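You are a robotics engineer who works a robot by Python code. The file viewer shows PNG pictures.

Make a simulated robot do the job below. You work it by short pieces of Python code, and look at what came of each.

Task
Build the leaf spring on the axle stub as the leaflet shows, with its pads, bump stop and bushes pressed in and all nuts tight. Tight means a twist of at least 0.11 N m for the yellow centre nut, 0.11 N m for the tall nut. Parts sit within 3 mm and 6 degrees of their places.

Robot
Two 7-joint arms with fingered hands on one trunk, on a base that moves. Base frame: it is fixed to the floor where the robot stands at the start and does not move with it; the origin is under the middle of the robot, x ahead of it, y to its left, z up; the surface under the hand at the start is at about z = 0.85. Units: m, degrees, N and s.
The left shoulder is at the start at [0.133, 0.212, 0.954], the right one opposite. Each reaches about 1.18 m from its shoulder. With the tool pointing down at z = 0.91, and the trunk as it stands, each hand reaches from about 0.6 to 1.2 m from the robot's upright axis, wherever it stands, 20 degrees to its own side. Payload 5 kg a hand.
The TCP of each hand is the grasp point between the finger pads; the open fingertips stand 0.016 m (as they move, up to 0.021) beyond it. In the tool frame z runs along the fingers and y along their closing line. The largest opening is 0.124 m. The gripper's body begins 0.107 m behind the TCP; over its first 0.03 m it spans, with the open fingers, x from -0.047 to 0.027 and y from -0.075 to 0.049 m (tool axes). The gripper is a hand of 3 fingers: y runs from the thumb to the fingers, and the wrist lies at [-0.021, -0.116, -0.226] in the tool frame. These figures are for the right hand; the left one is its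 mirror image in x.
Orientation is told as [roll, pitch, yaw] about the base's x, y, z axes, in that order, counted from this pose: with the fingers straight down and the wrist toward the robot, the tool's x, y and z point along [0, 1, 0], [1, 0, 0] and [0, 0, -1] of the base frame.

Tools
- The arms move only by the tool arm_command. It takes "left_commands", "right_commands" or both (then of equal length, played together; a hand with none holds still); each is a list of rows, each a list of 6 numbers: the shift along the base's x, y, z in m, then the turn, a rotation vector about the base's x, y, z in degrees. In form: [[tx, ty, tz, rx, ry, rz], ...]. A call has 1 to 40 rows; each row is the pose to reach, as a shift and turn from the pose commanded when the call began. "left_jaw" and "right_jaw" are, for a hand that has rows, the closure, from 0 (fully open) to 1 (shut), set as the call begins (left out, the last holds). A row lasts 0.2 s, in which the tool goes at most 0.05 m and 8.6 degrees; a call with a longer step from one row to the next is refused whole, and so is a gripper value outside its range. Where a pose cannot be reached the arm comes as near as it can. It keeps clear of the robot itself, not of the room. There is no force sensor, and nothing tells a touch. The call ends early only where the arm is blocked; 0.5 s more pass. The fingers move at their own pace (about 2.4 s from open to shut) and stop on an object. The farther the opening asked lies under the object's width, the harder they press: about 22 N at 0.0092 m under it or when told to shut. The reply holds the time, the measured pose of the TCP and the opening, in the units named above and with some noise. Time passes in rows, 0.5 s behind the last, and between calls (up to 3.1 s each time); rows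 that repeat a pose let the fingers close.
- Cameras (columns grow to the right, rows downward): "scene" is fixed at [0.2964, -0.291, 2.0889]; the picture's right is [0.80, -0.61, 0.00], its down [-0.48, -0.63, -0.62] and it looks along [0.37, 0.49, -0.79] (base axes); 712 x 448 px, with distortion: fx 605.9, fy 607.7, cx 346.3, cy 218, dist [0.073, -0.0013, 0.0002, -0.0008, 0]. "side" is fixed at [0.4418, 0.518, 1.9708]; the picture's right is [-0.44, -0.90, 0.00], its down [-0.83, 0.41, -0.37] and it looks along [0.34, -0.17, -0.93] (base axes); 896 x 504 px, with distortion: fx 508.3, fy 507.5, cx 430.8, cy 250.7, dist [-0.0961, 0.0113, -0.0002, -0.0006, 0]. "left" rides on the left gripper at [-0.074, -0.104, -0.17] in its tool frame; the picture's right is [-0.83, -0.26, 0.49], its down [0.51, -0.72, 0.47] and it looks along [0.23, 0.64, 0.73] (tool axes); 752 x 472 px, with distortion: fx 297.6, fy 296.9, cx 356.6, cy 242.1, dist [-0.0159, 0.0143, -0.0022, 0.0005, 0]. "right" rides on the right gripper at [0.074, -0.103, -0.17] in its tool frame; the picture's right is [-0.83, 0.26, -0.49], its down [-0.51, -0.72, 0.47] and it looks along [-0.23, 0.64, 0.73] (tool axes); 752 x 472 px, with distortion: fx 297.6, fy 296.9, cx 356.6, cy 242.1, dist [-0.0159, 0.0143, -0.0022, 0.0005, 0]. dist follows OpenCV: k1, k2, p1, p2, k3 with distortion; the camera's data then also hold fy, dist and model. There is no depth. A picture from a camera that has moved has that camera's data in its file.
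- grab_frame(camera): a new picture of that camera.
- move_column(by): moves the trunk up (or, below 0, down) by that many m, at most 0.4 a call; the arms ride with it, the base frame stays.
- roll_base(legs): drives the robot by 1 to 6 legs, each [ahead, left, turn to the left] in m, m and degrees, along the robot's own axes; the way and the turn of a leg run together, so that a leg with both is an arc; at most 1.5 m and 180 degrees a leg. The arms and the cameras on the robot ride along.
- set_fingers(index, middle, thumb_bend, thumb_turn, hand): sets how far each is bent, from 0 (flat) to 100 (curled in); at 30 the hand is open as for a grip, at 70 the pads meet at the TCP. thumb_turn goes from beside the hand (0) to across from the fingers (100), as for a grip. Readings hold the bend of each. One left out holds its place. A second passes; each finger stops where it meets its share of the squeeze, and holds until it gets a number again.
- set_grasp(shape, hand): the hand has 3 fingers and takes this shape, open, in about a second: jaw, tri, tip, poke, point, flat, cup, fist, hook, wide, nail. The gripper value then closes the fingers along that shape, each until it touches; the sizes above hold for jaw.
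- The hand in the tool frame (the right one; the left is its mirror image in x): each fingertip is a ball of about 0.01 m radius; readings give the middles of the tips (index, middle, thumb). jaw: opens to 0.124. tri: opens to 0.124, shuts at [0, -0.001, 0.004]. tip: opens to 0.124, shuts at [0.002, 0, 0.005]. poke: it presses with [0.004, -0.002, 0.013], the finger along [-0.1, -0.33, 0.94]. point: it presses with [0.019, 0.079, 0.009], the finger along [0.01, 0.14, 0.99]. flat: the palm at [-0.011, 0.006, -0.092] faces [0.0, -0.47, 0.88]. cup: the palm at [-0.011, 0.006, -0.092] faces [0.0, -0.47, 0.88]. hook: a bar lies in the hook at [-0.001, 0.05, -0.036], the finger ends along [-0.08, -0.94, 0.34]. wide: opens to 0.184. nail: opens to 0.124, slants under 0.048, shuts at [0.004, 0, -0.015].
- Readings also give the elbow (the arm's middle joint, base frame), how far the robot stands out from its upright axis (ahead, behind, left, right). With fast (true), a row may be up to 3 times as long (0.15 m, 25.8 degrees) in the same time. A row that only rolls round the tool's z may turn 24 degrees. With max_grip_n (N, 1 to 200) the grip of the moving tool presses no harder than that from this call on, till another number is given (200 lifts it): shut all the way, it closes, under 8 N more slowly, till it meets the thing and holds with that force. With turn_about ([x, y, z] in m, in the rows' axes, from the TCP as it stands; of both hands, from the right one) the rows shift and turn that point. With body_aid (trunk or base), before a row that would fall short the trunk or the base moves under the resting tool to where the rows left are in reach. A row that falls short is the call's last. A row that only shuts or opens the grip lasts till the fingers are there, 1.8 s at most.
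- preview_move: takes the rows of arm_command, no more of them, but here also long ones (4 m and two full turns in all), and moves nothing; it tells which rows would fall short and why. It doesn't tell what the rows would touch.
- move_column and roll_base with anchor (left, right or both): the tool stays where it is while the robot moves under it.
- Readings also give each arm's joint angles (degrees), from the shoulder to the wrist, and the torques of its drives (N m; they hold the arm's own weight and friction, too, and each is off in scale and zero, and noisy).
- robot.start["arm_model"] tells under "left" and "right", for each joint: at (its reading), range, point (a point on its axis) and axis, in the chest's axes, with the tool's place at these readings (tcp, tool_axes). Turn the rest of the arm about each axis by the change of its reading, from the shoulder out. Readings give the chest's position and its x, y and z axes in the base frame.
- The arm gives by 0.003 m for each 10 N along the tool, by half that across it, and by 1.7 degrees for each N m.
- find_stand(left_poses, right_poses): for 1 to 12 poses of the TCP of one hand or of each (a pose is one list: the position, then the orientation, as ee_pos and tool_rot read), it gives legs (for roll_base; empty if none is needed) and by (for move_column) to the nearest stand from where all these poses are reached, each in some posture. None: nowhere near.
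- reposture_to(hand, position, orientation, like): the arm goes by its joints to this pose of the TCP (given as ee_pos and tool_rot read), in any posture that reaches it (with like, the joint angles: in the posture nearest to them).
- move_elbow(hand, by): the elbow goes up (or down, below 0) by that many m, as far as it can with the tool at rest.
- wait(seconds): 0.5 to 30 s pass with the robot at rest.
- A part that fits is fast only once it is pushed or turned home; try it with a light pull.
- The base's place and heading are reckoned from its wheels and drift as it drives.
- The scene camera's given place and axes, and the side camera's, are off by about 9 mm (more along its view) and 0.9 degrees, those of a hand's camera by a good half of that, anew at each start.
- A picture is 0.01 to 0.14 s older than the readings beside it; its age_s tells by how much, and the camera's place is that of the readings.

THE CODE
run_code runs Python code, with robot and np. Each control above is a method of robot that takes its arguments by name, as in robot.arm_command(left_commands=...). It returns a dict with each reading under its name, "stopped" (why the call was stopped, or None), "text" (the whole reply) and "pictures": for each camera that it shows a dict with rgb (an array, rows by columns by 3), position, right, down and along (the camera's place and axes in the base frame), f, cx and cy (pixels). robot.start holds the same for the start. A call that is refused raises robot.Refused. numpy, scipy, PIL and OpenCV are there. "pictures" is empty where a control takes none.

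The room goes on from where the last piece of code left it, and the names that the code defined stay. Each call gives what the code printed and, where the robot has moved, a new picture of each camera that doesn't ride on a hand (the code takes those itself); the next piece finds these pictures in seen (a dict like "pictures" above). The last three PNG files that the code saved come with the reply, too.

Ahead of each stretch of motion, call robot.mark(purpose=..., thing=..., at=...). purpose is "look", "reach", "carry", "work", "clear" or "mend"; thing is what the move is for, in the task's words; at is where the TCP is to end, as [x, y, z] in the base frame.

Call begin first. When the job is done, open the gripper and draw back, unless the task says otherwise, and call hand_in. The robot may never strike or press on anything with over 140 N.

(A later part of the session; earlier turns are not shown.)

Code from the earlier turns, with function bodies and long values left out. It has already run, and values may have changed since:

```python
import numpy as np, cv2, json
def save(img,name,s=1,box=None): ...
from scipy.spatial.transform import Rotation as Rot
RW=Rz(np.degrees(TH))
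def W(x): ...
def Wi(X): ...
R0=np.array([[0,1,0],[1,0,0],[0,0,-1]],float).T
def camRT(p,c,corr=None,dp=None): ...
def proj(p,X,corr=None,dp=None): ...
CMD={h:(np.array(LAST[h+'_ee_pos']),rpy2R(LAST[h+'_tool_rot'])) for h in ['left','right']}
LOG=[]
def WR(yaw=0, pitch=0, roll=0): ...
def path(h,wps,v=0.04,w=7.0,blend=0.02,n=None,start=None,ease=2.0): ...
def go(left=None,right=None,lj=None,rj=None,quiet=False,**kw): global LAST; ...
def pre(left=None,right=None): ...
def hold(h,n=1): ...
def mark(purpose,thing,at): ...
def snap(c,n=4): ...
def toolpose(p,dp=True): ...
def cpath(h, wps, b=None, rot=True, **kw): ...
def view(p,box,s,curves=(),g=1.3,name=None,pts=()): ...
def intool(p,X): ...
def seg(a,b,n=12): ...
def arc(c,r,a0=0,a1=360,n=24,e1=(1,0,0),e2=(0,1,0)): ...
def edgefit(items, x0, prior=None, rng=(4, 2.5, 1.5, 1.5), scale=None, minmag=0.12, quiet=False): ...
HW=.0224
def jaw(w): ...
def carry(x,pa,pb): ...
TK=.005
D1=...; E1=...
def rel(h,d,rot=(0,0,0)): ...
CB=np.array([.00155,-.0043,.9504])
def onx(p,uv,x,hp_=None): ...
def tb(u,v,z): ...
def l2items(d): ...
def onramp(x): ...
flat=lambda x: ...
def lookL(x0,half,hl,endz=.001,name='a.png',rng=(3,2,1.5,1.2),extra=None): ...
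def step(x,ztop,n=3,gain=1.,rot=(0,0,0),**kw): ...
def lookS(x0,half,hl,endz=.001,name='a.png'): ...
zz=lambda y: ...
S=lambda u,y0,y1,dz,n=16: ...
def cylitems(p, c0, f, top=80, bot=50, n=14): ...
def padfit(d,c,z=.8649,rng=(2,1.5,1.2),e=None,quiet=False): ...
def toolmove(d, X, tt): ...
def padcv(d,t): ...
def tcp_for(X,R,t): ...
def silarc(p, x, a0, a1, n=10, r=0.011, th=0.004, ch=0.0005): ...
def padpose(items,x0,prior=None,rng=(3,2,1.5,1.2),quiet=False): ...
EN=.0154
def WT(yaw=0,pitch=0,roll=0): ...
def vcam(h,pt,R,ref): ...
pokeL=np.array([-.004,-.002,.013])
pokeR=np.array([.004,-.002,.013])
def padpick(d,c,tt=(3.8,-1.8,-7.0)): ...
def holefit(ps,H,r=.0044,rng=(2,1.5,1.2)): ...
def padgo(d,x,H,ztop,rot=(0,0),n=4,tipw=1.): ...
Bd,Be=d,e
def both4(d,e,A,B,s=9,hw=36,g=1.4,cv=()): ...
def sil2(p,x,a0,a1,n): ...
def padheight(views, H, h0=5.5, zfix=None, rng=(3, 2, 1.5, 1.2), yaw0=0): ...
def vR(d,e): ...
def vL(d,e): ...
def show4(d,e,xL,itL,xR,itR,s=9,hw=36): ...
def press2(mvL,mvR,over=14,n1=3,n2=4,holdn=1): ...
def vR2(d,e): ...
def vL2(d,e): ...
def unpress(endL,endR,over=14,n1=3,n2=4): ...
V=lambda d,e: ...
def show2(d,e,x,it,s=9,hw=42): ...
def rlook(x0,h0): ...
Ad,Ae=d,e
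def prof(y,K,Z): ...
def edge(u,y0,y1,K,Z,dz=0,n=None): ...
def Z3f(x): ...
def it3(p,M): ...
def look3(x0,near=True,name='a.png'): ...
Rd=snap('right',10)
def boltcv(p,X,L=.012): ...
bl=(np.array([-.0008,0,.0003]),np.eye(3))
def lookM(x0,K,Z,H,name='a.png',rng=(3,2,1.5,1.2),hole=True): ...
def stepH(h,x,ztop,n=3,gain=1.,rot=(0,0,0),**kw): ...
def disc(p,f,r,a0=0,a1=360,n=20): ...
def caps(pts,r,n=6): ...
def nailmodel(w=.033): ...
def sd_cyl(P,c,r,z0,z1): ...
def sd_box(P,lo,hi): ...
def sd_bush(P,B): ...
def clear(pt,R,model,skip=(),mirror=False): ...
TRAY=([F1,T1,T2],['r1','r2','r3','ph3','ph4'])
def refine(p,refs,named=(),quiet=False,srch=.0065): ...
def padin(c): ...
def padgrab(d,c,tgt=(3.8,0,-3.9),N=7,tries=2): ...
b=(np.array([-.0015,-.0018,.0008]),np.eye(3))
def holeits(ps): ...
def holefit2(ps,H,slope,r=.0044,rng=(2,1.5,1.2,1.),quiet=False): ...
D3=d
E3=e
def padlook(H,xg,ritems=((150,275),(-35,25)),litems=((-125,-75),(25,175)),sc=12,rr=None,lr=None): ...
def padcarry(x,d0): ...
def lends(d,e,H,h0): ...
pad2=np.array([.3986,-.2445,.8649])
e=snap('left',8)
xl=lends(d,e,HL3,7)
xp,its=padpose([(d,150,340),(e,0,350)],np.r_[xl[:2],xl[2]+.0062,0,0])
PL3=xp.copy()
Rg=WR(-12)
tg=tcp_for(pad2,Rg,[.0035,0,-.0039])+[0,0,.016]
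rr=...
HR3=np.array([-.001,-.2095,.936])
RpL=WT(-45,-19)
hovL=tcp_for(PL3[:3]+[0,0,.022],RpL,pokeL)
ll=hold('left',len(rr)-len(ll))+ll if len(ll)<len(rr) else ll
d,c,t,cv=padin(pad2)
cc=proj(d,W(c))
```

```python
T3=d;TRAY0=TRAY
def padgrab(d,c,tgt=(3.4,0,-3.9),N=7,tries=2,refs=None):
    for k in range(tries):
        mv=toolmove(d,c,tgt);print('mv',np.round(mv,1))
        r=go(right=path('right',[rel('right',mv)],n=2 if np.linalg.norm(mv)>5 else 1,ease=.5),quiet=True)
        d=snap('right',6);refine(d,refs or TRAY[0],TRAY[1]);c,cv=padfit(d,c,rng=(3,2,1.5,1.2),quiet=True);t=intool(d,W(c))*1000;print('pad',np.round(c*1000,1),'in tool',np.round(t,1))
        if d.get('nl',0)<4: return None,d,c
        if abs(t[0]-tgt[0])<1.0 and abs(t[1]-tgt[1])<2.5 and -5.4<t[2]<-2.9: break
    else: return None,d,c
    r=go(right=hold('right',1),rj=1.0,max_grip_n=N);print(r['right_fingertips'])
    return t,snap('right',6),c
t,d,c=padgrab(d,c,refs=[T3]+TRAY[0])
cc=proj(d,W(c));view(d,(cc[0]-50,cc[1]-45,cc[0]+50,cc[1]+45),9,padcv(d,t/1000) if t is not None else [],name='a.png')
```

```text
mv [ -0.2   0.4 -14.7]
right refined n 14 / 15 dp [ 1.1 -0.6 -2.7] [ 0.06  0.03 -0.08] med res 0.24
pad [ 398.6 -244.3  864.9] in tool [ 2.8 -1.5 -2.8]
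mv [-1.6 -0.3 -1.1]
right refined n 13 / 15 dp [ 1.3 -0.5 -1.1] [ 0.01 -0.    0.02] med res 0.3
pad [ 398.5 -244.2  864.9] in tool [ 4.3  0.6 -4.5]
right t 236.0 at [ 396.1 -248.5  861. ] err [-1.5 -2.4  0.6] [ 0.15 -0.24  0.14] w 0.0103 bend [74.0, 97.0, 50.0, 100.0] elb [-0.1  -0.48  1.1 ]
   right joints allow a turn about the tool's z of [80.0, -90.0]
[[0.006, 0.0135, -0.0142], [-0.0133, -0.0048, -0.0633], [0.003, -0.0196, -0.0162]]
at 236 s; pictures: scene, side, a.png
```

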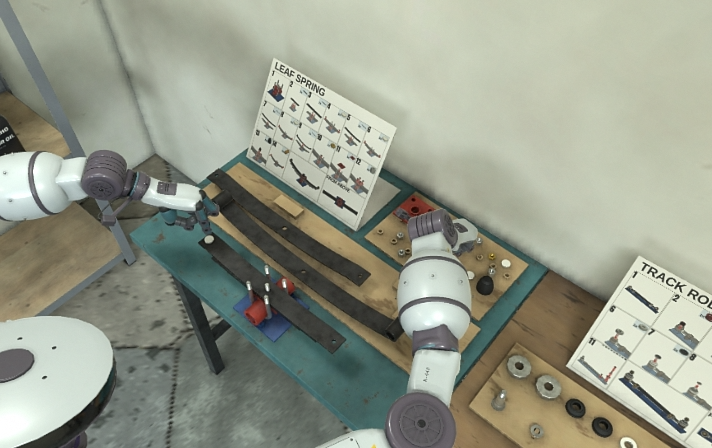

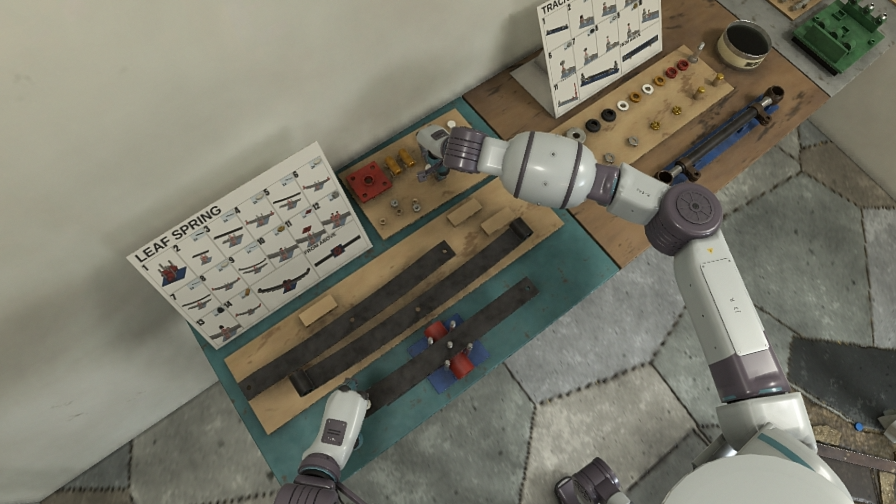

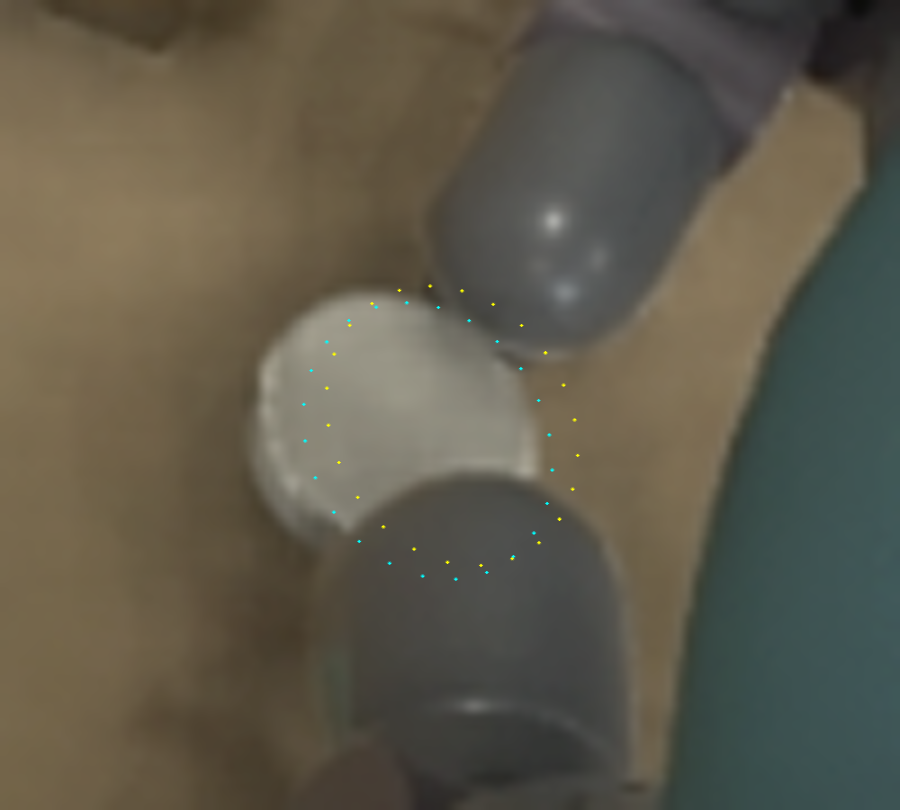

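```python
d=snap('right',8);refine(d,[T3]+TRAY[0],TRAY[1])
pos,R=toolpose(d);xg=np.r_[Wi(pos+R@np.array([.008,0,-.0035])),-10,0]
x,its=padpose([(d,130,275),(d,-25,15)],xg,prior=lambda x:[(x[2]-.8652)/.0005])
print(intool(d,W(x[:3]))*1000)
cc=proj(d,W(x[:3]));a=view(d,(cc[0]-40,cc[1]-40,cc[0]+40,cc[1]+40),9,[i[1](x) for i in its])
b2=view(D3,(cc[0]-40,cc[1]-40,cc[0]+40,cc[1]+40),9,[])
save(np.hstack([a,b2]),'a.png')
```

```text
right refined n 13 / 15 dp [ 1.3 -0.5 -1. ] [0.01 0.   0.03] med res 0.34
fit [ 396.85 -239.93  865.22   -8.02    5.12] sd [0.32 0.26 0.5  2.36 2.48] rms [(0.09, 14), (0.15, 4)]
[ 8.1759 -1.8073 -4.7792]
at 236 s; pictures: a.png
```

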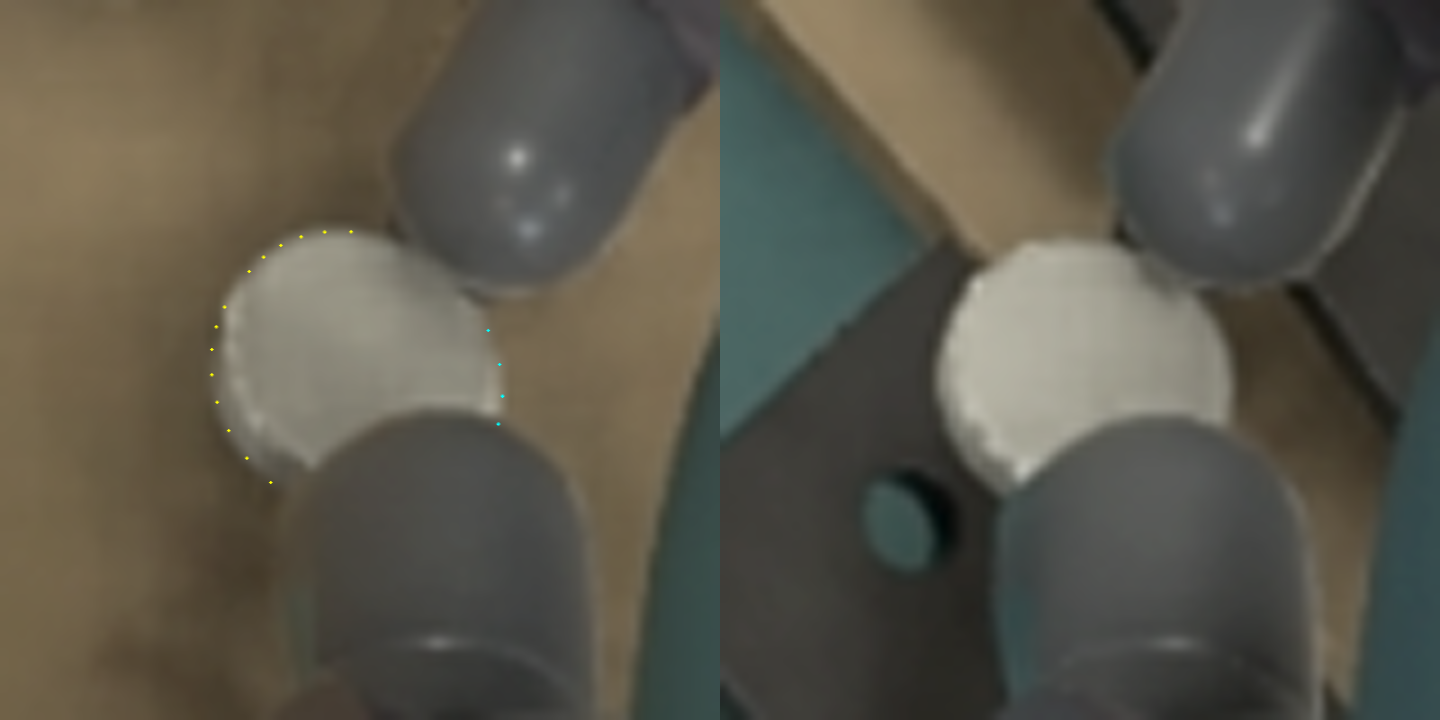

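```python
Rh=WR(12,0,8);tin=intool(d,W(x[:3]))
tgh=tcp_for(HR3+[0,0,.04],Rh,tin)
mark('carry','pad to the right end hole of the third leaf',tgh-[0,0,.034])
xg0,dg0=x.copy(),d
r=go(right=path('right',[rel('right',[0,0,30])],n=4,ease=1),quiet=True)
d=snap('right',4);cc=proj(d,toolpose(d)[0]+toolpose(d)[1]@tin);print(r['right_gripper_width'])
pa=d['rgb'][int(cc[1])-6:int(cc[1])+1,int(cc[0])-6:int(cc[0])+1].reshape(-1,3).mean(0);print(pa)
view(d,(cc[0]-40,cc[1]-40,cc[0]+40,cc[1]+40),9,[],name='b.png')
if pa[2]>.8*pa[0] and pa[0]>90:
    rr=cpath('right',[([.37,-.246,.94],WR(-8)),([.25,-.235,.995],WR(0,0,4)),(tgh+[.04,0,.02],Rh),(tgh,Rh)],b=b,v=.04,blend=.04)
    r=go(right=rr)
    d=snap('right',8);e=snap('left',8);refine(d,[D1,Ad,Bd,Rd],['uNL']);refine(e,[E1,Ae,E3],['uNL'])
    save(np.vstack([d['rgb'],e['rgb']]),'a.png',1.4)
```

```text
0.0105
[133.2041 130.4286 114.1224]
right t 240.6 at [   0.8 -215.6  969. ] err [-3.1 -1.  -0.4] [ 0.06  0.07 -0.14] w 0.0102 bend [74.0, 100.0, 50.0, 100.0] elb [-0.29 -0.69  1.13]
   right joints allow a turn about the tool's z of [110.0, -230.0]
right refined n 26 / 26 dp [-0.6 -1.2  1.2] [ 0.02 -0.08  0.13] med res 0.17
left refined n 40 / 40 dp [-1.1  1.6 -1.7] [-0.04  0.04  0.06] med res 0.1
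at 241 s; pictures: scene, side, b.png, a.png
```

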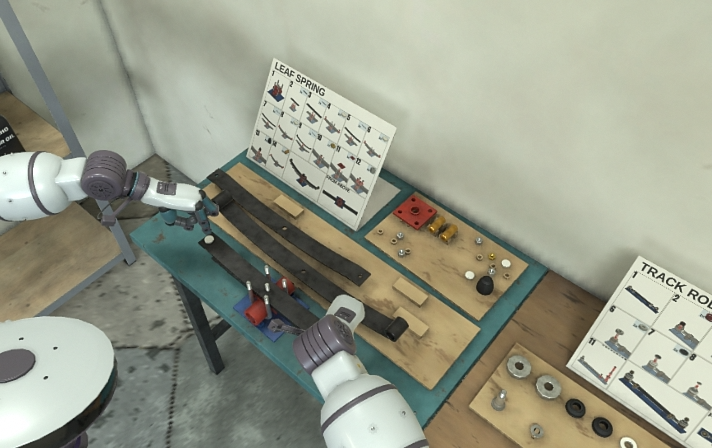

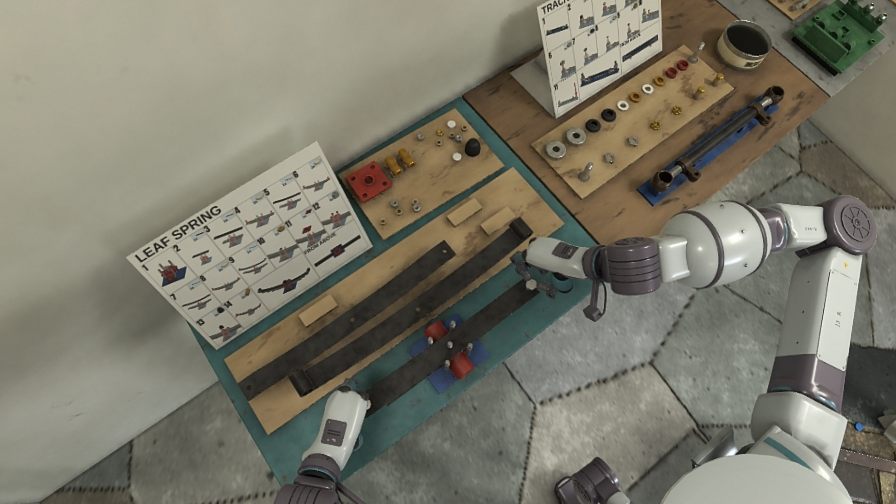

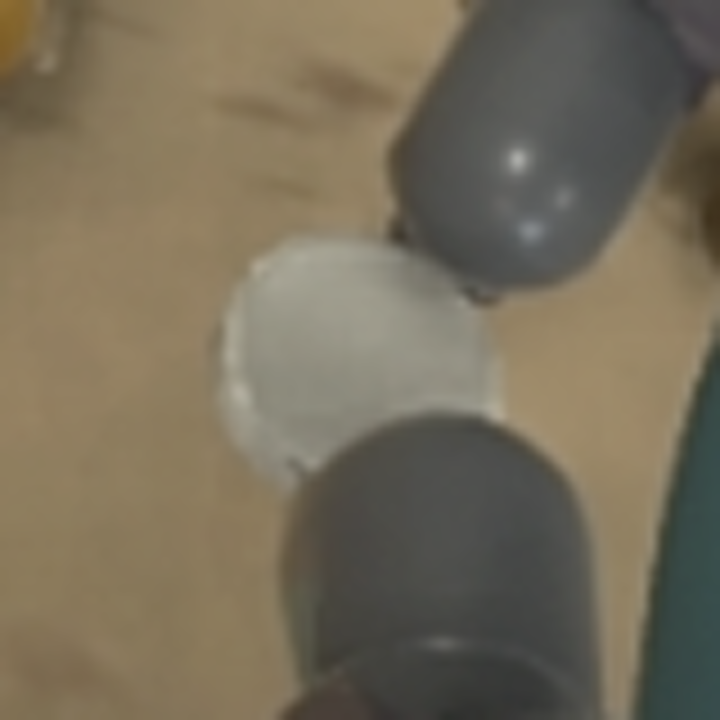

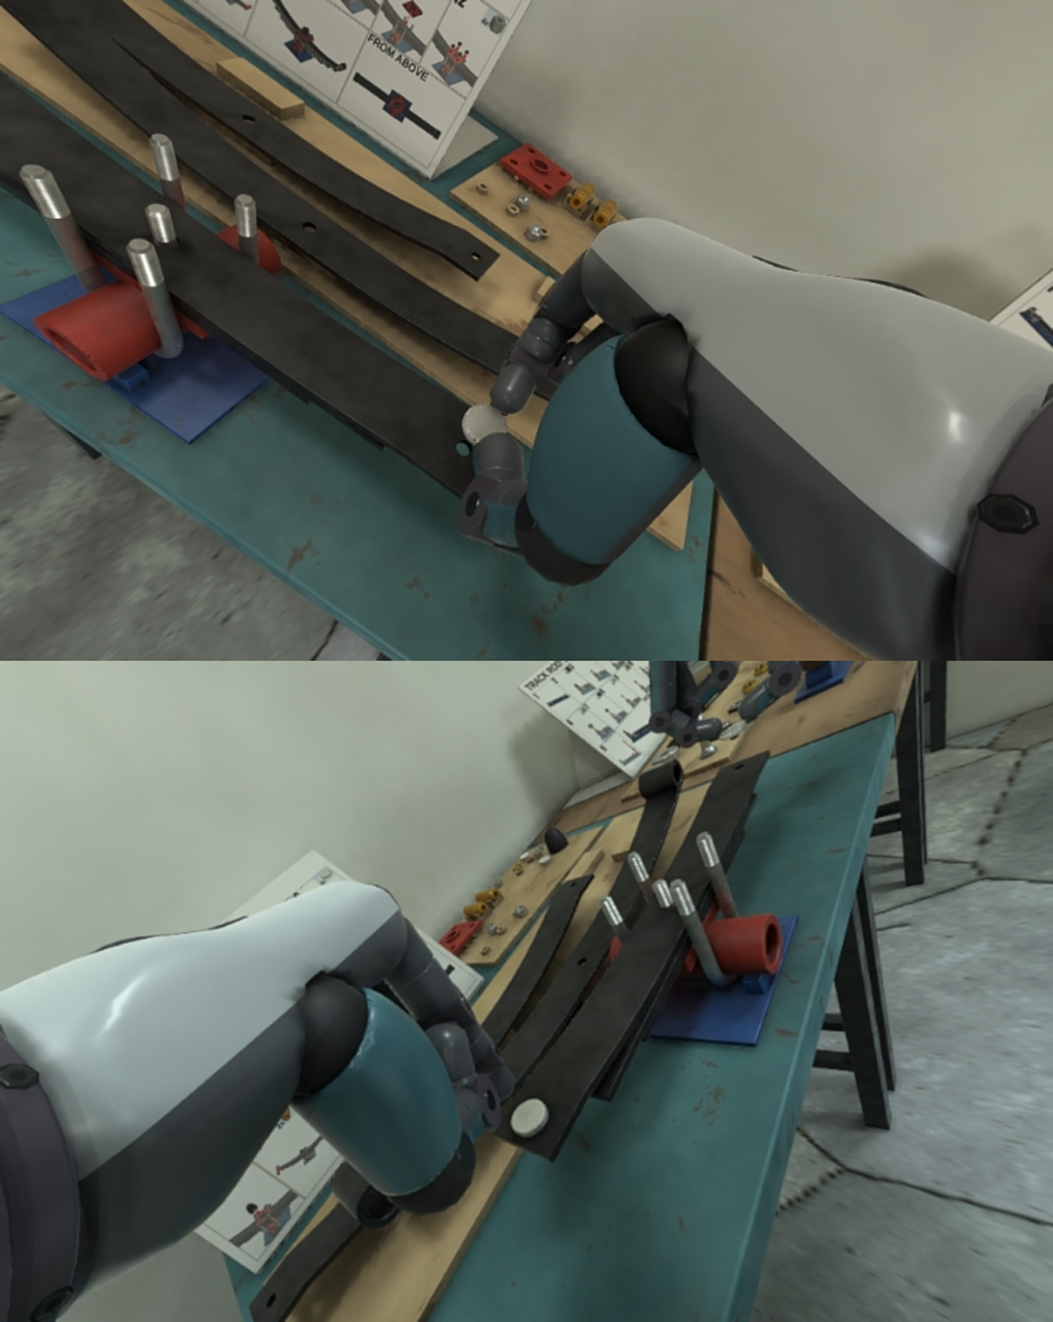

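```python
D4,E4=d,e
Hs=np.array([-.001,-.2095,.936]);Rm=np.eye(3)
c_=Wi(camRT(d,'right')[1])-Hs;an=np.degrees(np.arctan2(c_[1],c_[0]))
its=[(d,lambda x:W(x[:3]+arc([0,0,0],.0044,an-70,an+55,9))),(d,lambda x:W(x[:3]+arc([0,0,0],.0044,an+150,an+240,7))),(d,lambda x:W(x[:3]+arc([0,0,-TK],.0044,an+150,an+225,7))),
 (e,lambda x:W(x[:3]+seg([-HW,-EN+.004,-TK],[-HW,.02,-TK],8))),(e,lambda x:W(x[:3]+seg([HW,-EN+.004,0],[HW,.03,0],8))),(e,lambda x:W(x[:3]+seg([-HW+.002,-EN,0],[HW-.002,-EN,0],10))),
 (d,lambda x:W(x[:3]+seg([-HW,.005,-TK],[-HW,.035,-TK],10)))]
HR3=edgefit(its,Hs,rng=(3,2,1.5,1.2),minmag=.06)
show2(d,e,HR3,its,s=11,hw=32);import shutil;shutil.copy('a.png','b.png')
xg=carry(np.r_[xg0,0],dg0,d)[:5]
x,its=padpose([(d,140,275),(d,-25,15),(e,20,160)],xg,rng=(2,1.5,1.2));print(np.round(intool(d,W(x[:3]))*1000,1),x[:3]-HR3)
show2(d,e,x,its,s=16,hw=22)
```

```text
fit [   0.68 -210.21  936.87] sd [0.11 0.18 0.18] rms [(0.14, 9), (0.14, 7), (0.68, 7), (0.11, 8), (0.31, 8), (0.07, 10), (0.08, 9)]
fit [  -3.39 -209.44  976.1    -6.09    5.26] sd [0.14 0.19 0.36 2.71 2.19] rms [(0.05, 13), (0.43, 4), (0.42, 14)]
[ 8.9 -2.  -5.4] [-0.0041  0.0008  0.0392]
at 241 s; pictures: b.png, a.png
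```

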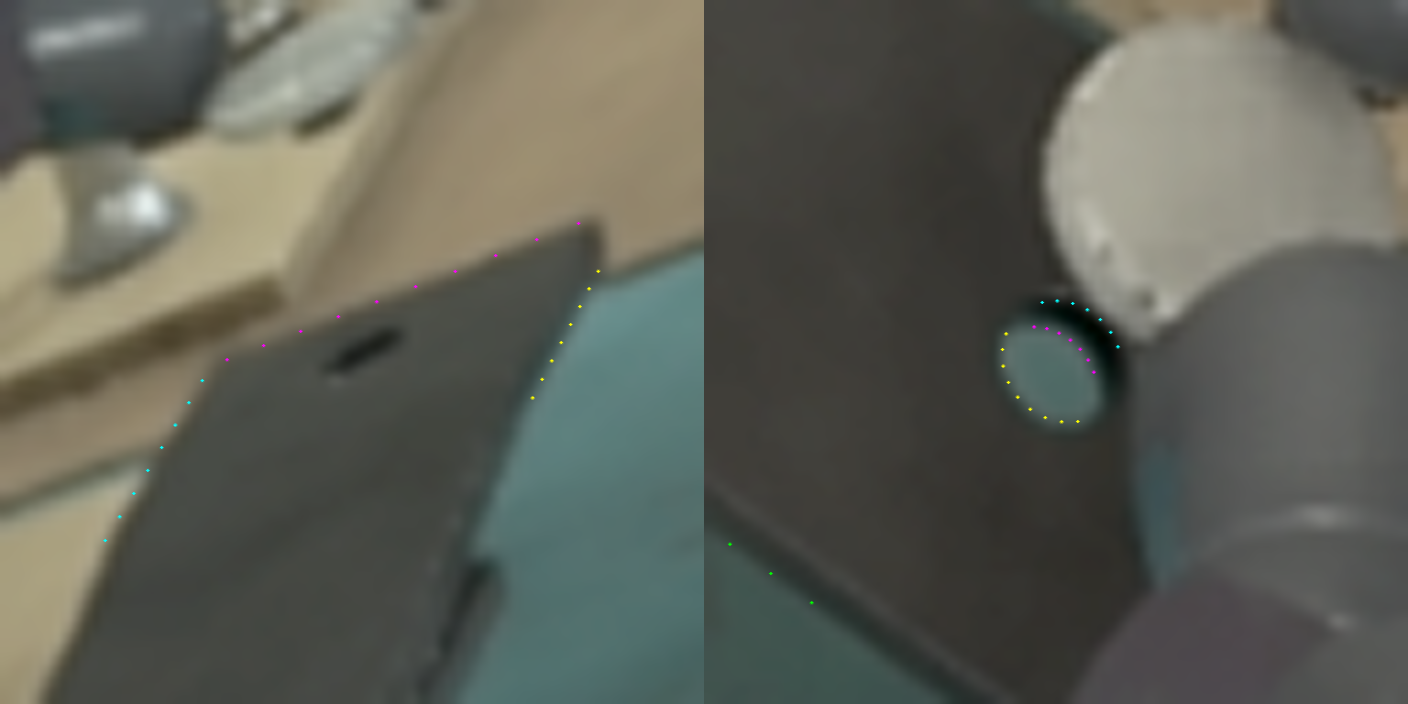

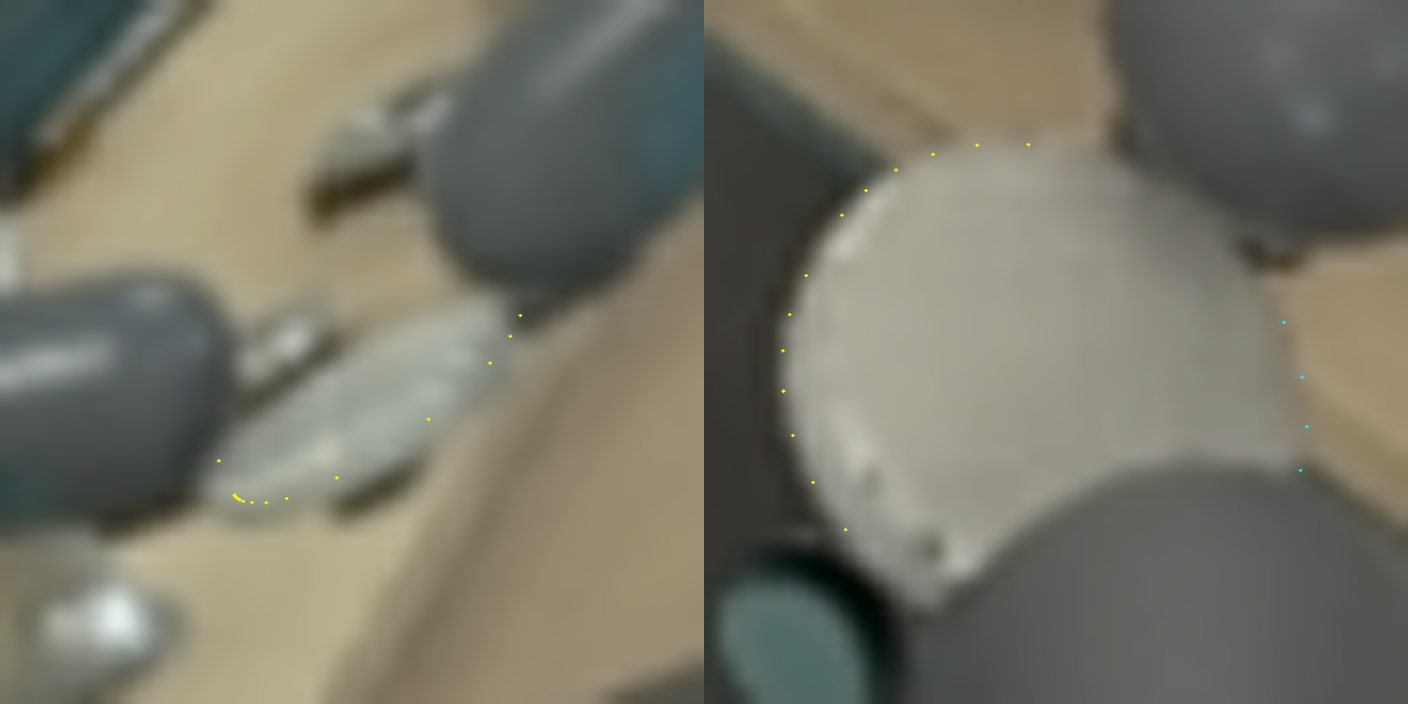

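```python
r=padgo(d,x,HR3,.0135,rot=(5,-4),n=4)
x,d,e=padlook(HR3,padcarry(x,d),ritems=((140,275),(-25,15)),litems=((20,160),(-135,-100)),rr=[D4],lr=[E4],sc=12)
```

```text
mv [  4.7  -0.  -26.1]
right t 241.8 at [   7.3 -216.8  943.5] err [-1.4 -2.2  0.2] [-0.09 -0.13 -0.16] w 0.0102 bend [74.0, 100.0, 50.0, 100.0] elb [-0.31 -0.7   1.11]
   right joints allow a turn about the tool's z of [110.0, -230.0]
nl 10 37
fit [   3.01 -211.87  948.42    2.2    -6.4 ] sd [0.22 0.12 0.24 1.55 2.35] rms [(0.1, 12), (0.45, 4), (0.4, 12), (0.08, 3)]
pad-hole [ 2.3 -1.7 11.6] tip [ 3.3 -1.3  2.6] in tool [ 8.2 -1.1 -3.5]
at 242 s; pictures: scene, side, a.png
```

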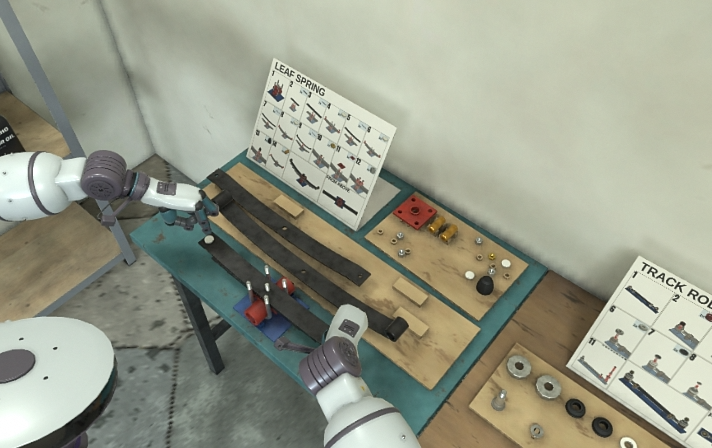

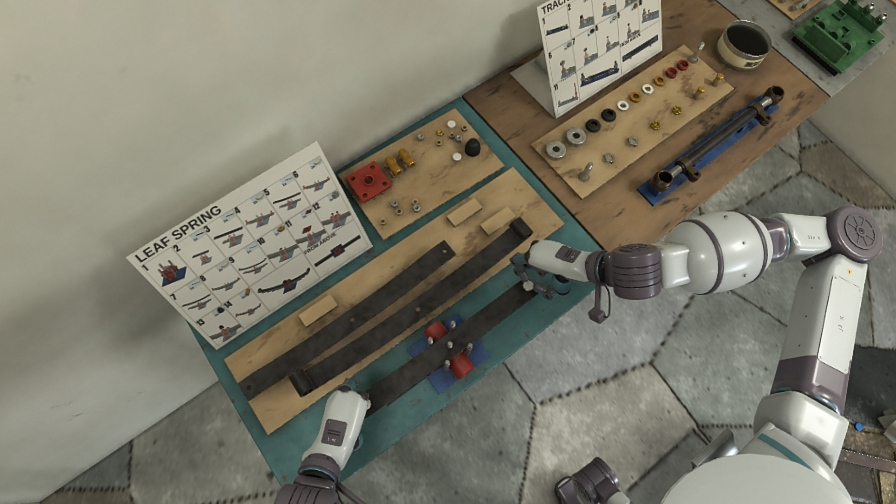

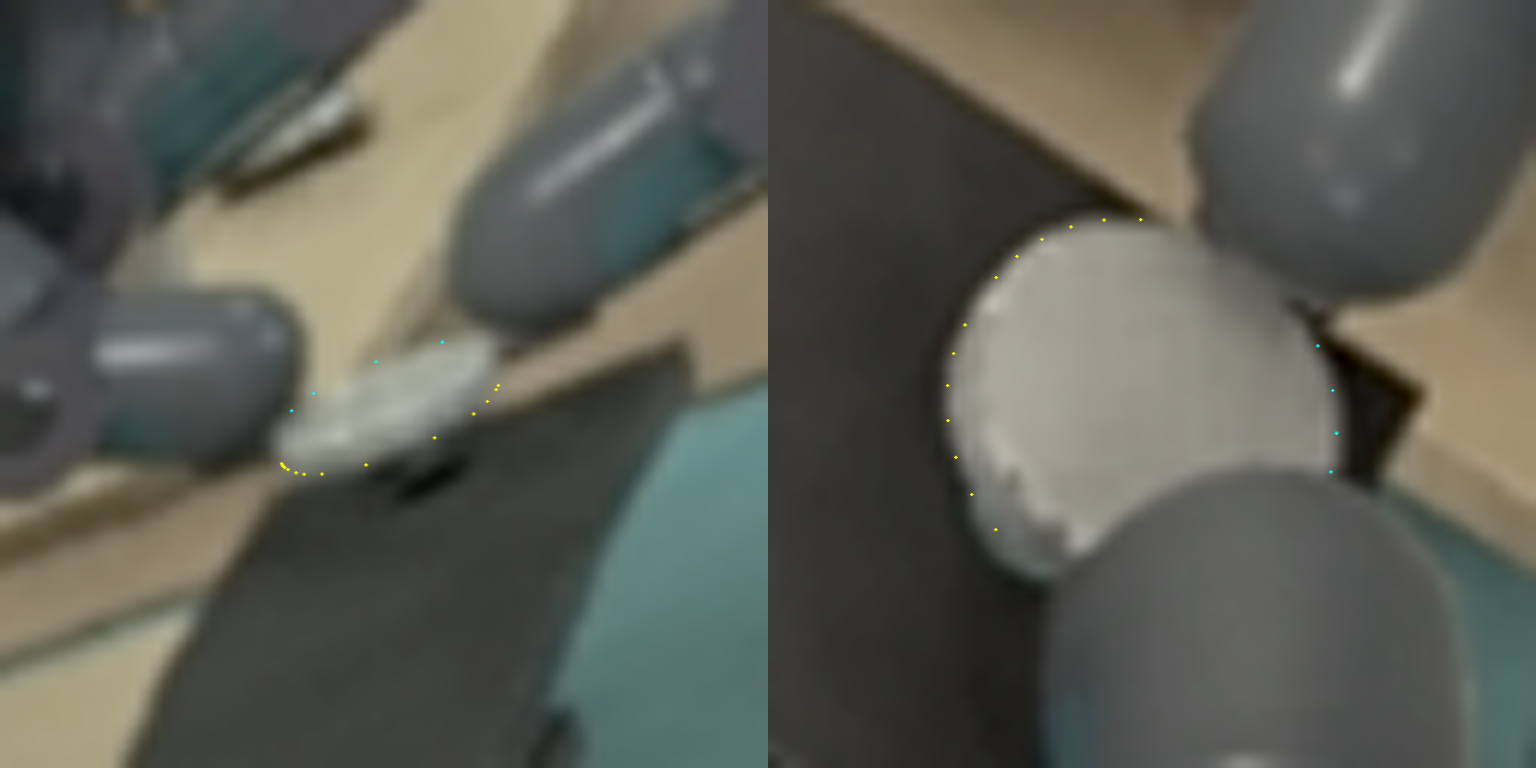

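```python
d_=d
r=go(right=path('right',[rel('right',[-2.7,1.5,-1.2])],n=1,ease=.5),quiet=True)
x,d,e=padlook(HR3,padcarry(x,d_),ritems=((165,275),(-25,15)),litems=((20,160),(-135,-100)),rr=[D4],lr=[E4],sc=12)
```

```text
nl 10 38
fit [   0.33 -211.22  947.31    1.95   -5.14] sd [0.21 0.11 0.21 1.38 1.72] rms [(0.07, 11), (0.44, 4), (0.21, 12), (0.26, 3)]
pad-hole [-0.3 -1.  10.4] tip [ 0.5 -0.7  1.5] in tool [ 8.1 -0.8 -3.1]
at 242 s; pictures: scene, side, a.png
```

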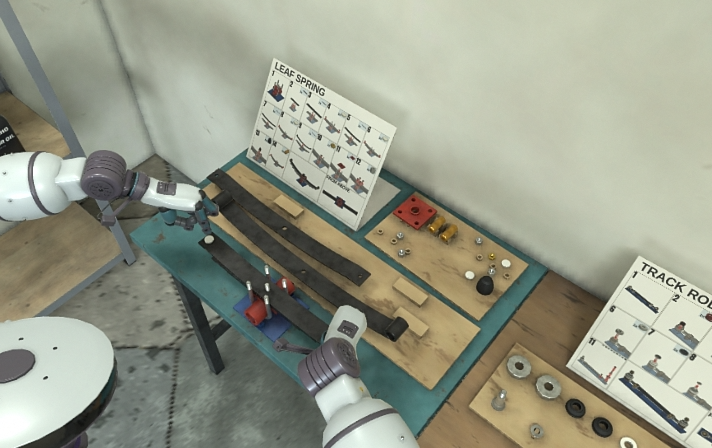

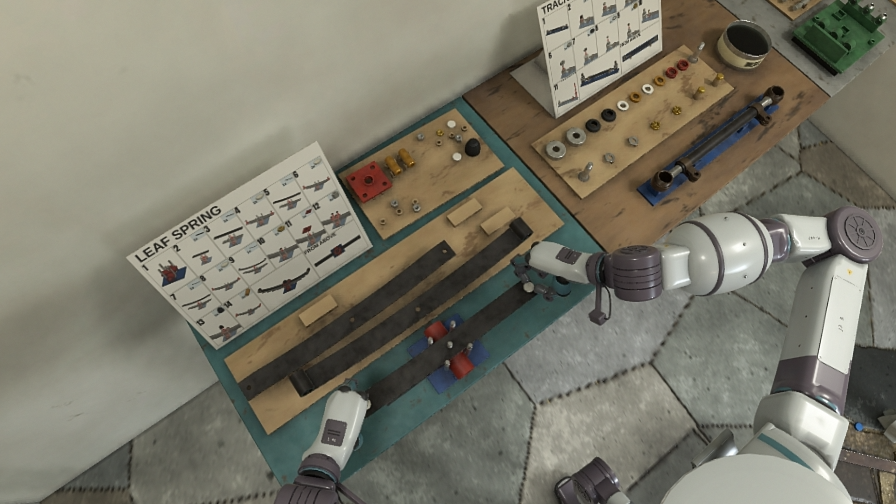

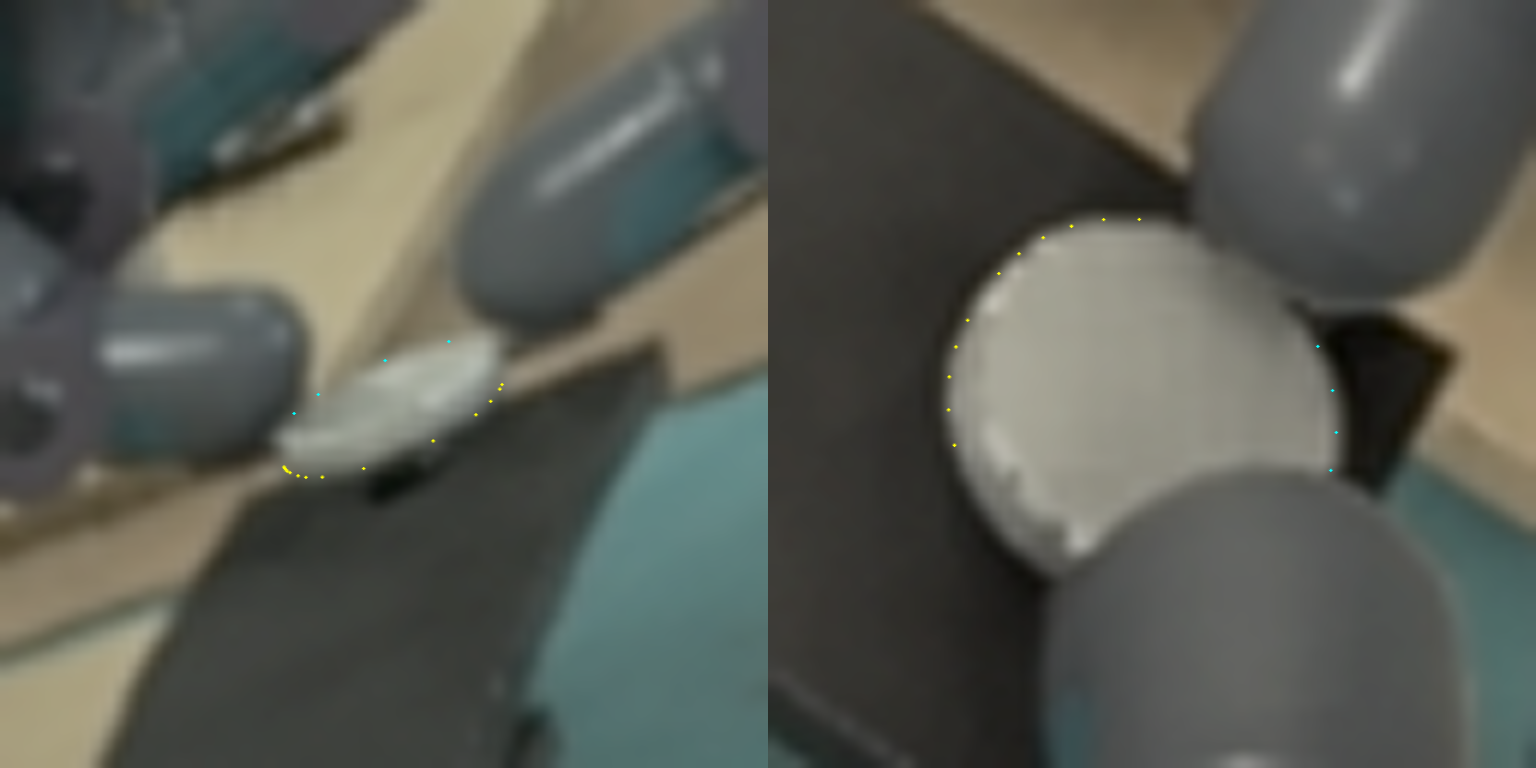

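```python
d_=d
a1=path('right',[rel('right',[-.2,.8,-1.5])],n=1,ease=.5)
a2=path('right',[rel('right',[-.2,.8,-6.0])],n=2,ease=.5,start=a1[-1])
r=go(right=a1+a2);print(r['right_joint torques'],LOG[-2][1]['right_joint torques'])
x,d,e=padlook(HR3,np.r_[HR3[:2],HR3[2]+.0068,0,0],ritems=((165,275),(-25,15)),litems=((20,160),(-135,-100)),rr=[D4],lr=[E4],sc=12)
```

```text
right t 243.4 at [   3.5 -214.8  937.6] err [-2.3 -2.5  1.5] [-0.09 -0.13 -0.16] w 0.0104 bend [74.0, 100.0, 50.0, 100.0] elb [-0.32 -0.71  1.1 ]
   right joints allow a turn about the tool's z of [100.0, -230.0]
[22.24, 3.51, 18.33, -4.96, -0.73, 0.49, -0.5] [22.29, 3.23, 18.68, -5.44, -1.03, 0.53, -0.34]
nl 10 37
fit [   0.18 -209.9   942.93    1.01   -5.18] sd [0.16 0.11 0.18 1.37 1.71] rms [(0.11, 11), (0.48, 4), (0.08, 14), (0.14, 4)]
pad-hole [-0.5  0.3  6.1] tip [ 0.3  0.5 -2.9] in tool [ 8.  -0.7 -3.1]
at 243 s; pictures: scene, side, a.png
```

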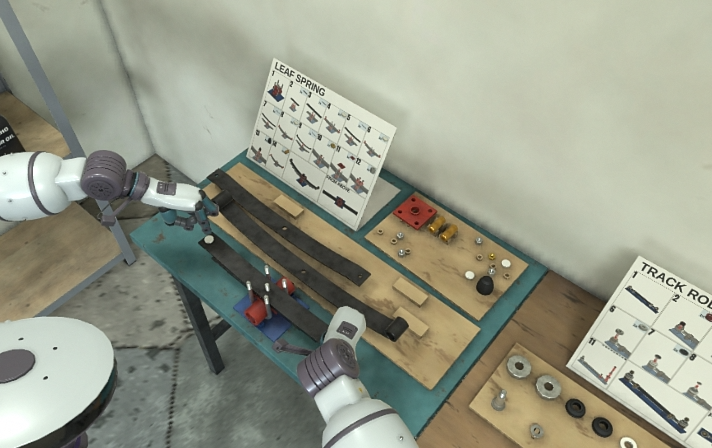

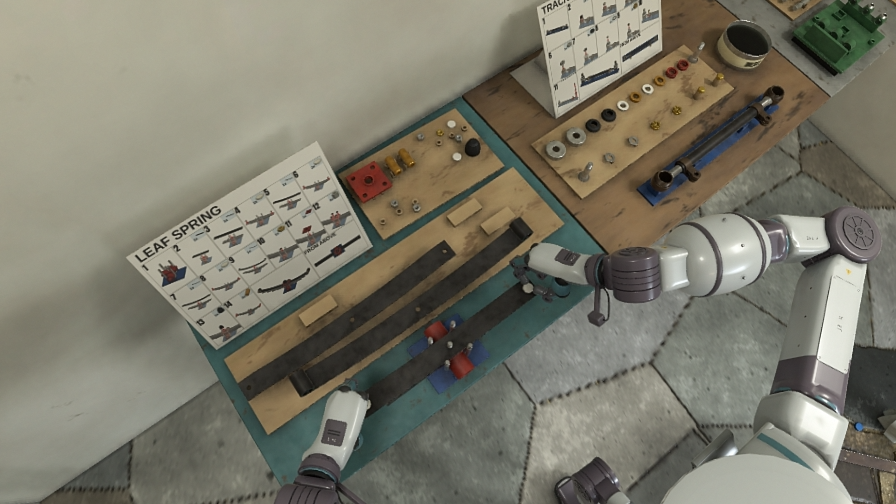

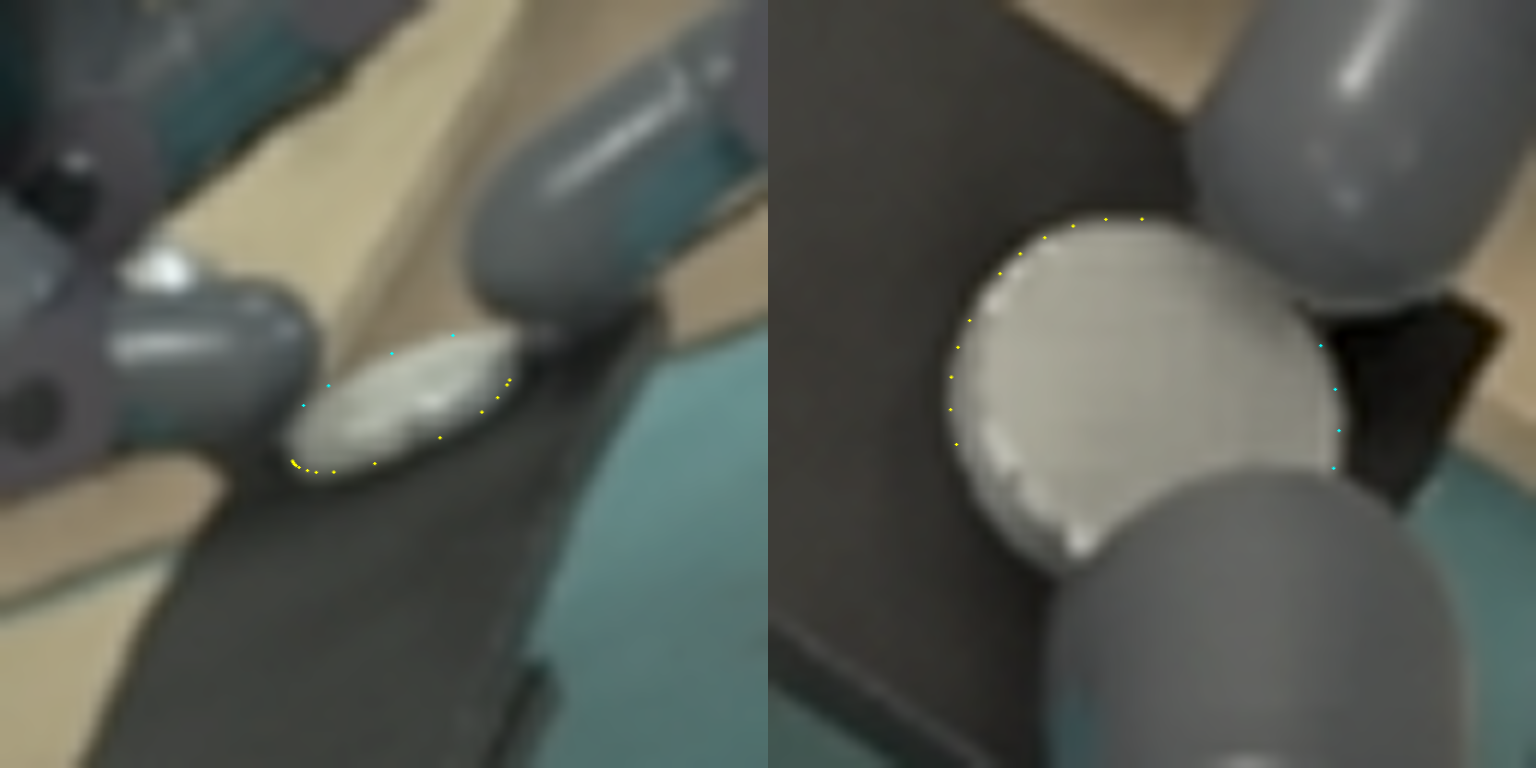

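```python
for h in('left','right'):
    F=np.array([l[1][h+'_fingertips'][0] for l in LOG if l[1].get(h+'_shape')=='poke']);print(h,len(F),np.median(F,0))
PR3=x.copy()
RpR=WT(15,-19);hovR=tcp_for(PR3[:3]+[0,0,.020],RpR,pokeR)
mark('clear','pad in the right hole of the third leaf',hovR)
a1=path('right',[rel('right',[0,0,1.5])],n=1,ease=.5)
a2=cpath('right',[(Wi(CMD['right'][0])+b[0]+[0,0,.014],None),(hovR,RpR)],b=b,n=5,ease=1,start=a1[-1],blend=.008)
r=go(right=a1+a1[-1:]*1+a2,rj=jaw(.036))
LAST=robot.set_grasp(shape='poke',hand='right');print(LAST['right_fingertips'])
d=snap('right',8);e=snap('left',8);refine(d,[D4],['uNL']);refine(e,[E4],['uNL'])
xpR,itR=padpose([(d,100,290),(e,0,200)],np.r_[PR3[:3],0,0])
xpL,itL=padpose([(e,-100,200)],PL3,prior=lambda x:[(x[2]-PL3[2])/.0003,x[3],x[4]])
save(np.hstack([view(p,(c[0]-40,c[1]-45,c[0]+40,c[1]+35),8,[i[1](xx) for i in it if i[0] is p]) for p,xx,it in((e,xpL,itL),(d,xpR,itR)) for c in [np.round(proj(p,W(xx[:3])))]]),'a.png')
```

```text
left 33 [-0.0051  0.0015  0.0041]
right 2 [0.0047 0.0024 0.0037]
right t 245.4 at [  -0.3 -216.7  974.5] err [-0.7 -4.2 -0.6] [ 0.16  0.15 -0.09] w 0.0364 bend [70.0, 93.0, 50.0, 100.0] elb [-0.31 -0.7   1.11]
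   right joints allow a turn about the tool's z of [0.0, -240.0]
[[0.0033, 0.0081, 0.0059], [-0.0135, -0.0038, -0.0513], [0.0142, -0.0004, -0.0461]]
right refined n 7 / 7 dp [-1.9 -2.1 -1.1] [-0.05  0.02  0.17] med res 0.17
left refined n 34 / 34 dp [-1.1  1.5 -1.7] [-0.02  0.05  0.07] med res 0.07
fit [  -0.59 -210.13  943.38   -0.37   -4.49] sd [0.23 0.12 0.31 2.44 2.12] rms [(0.06, 19), (0.35, 20)]
fit [  3.26 200.45 943.6   -0.93  -3.42] sd [0.4  0.18 0.4  1.5  1.25] rms [(0.09, 30)]
at 247 s; pictures: scene, side, a.png
```

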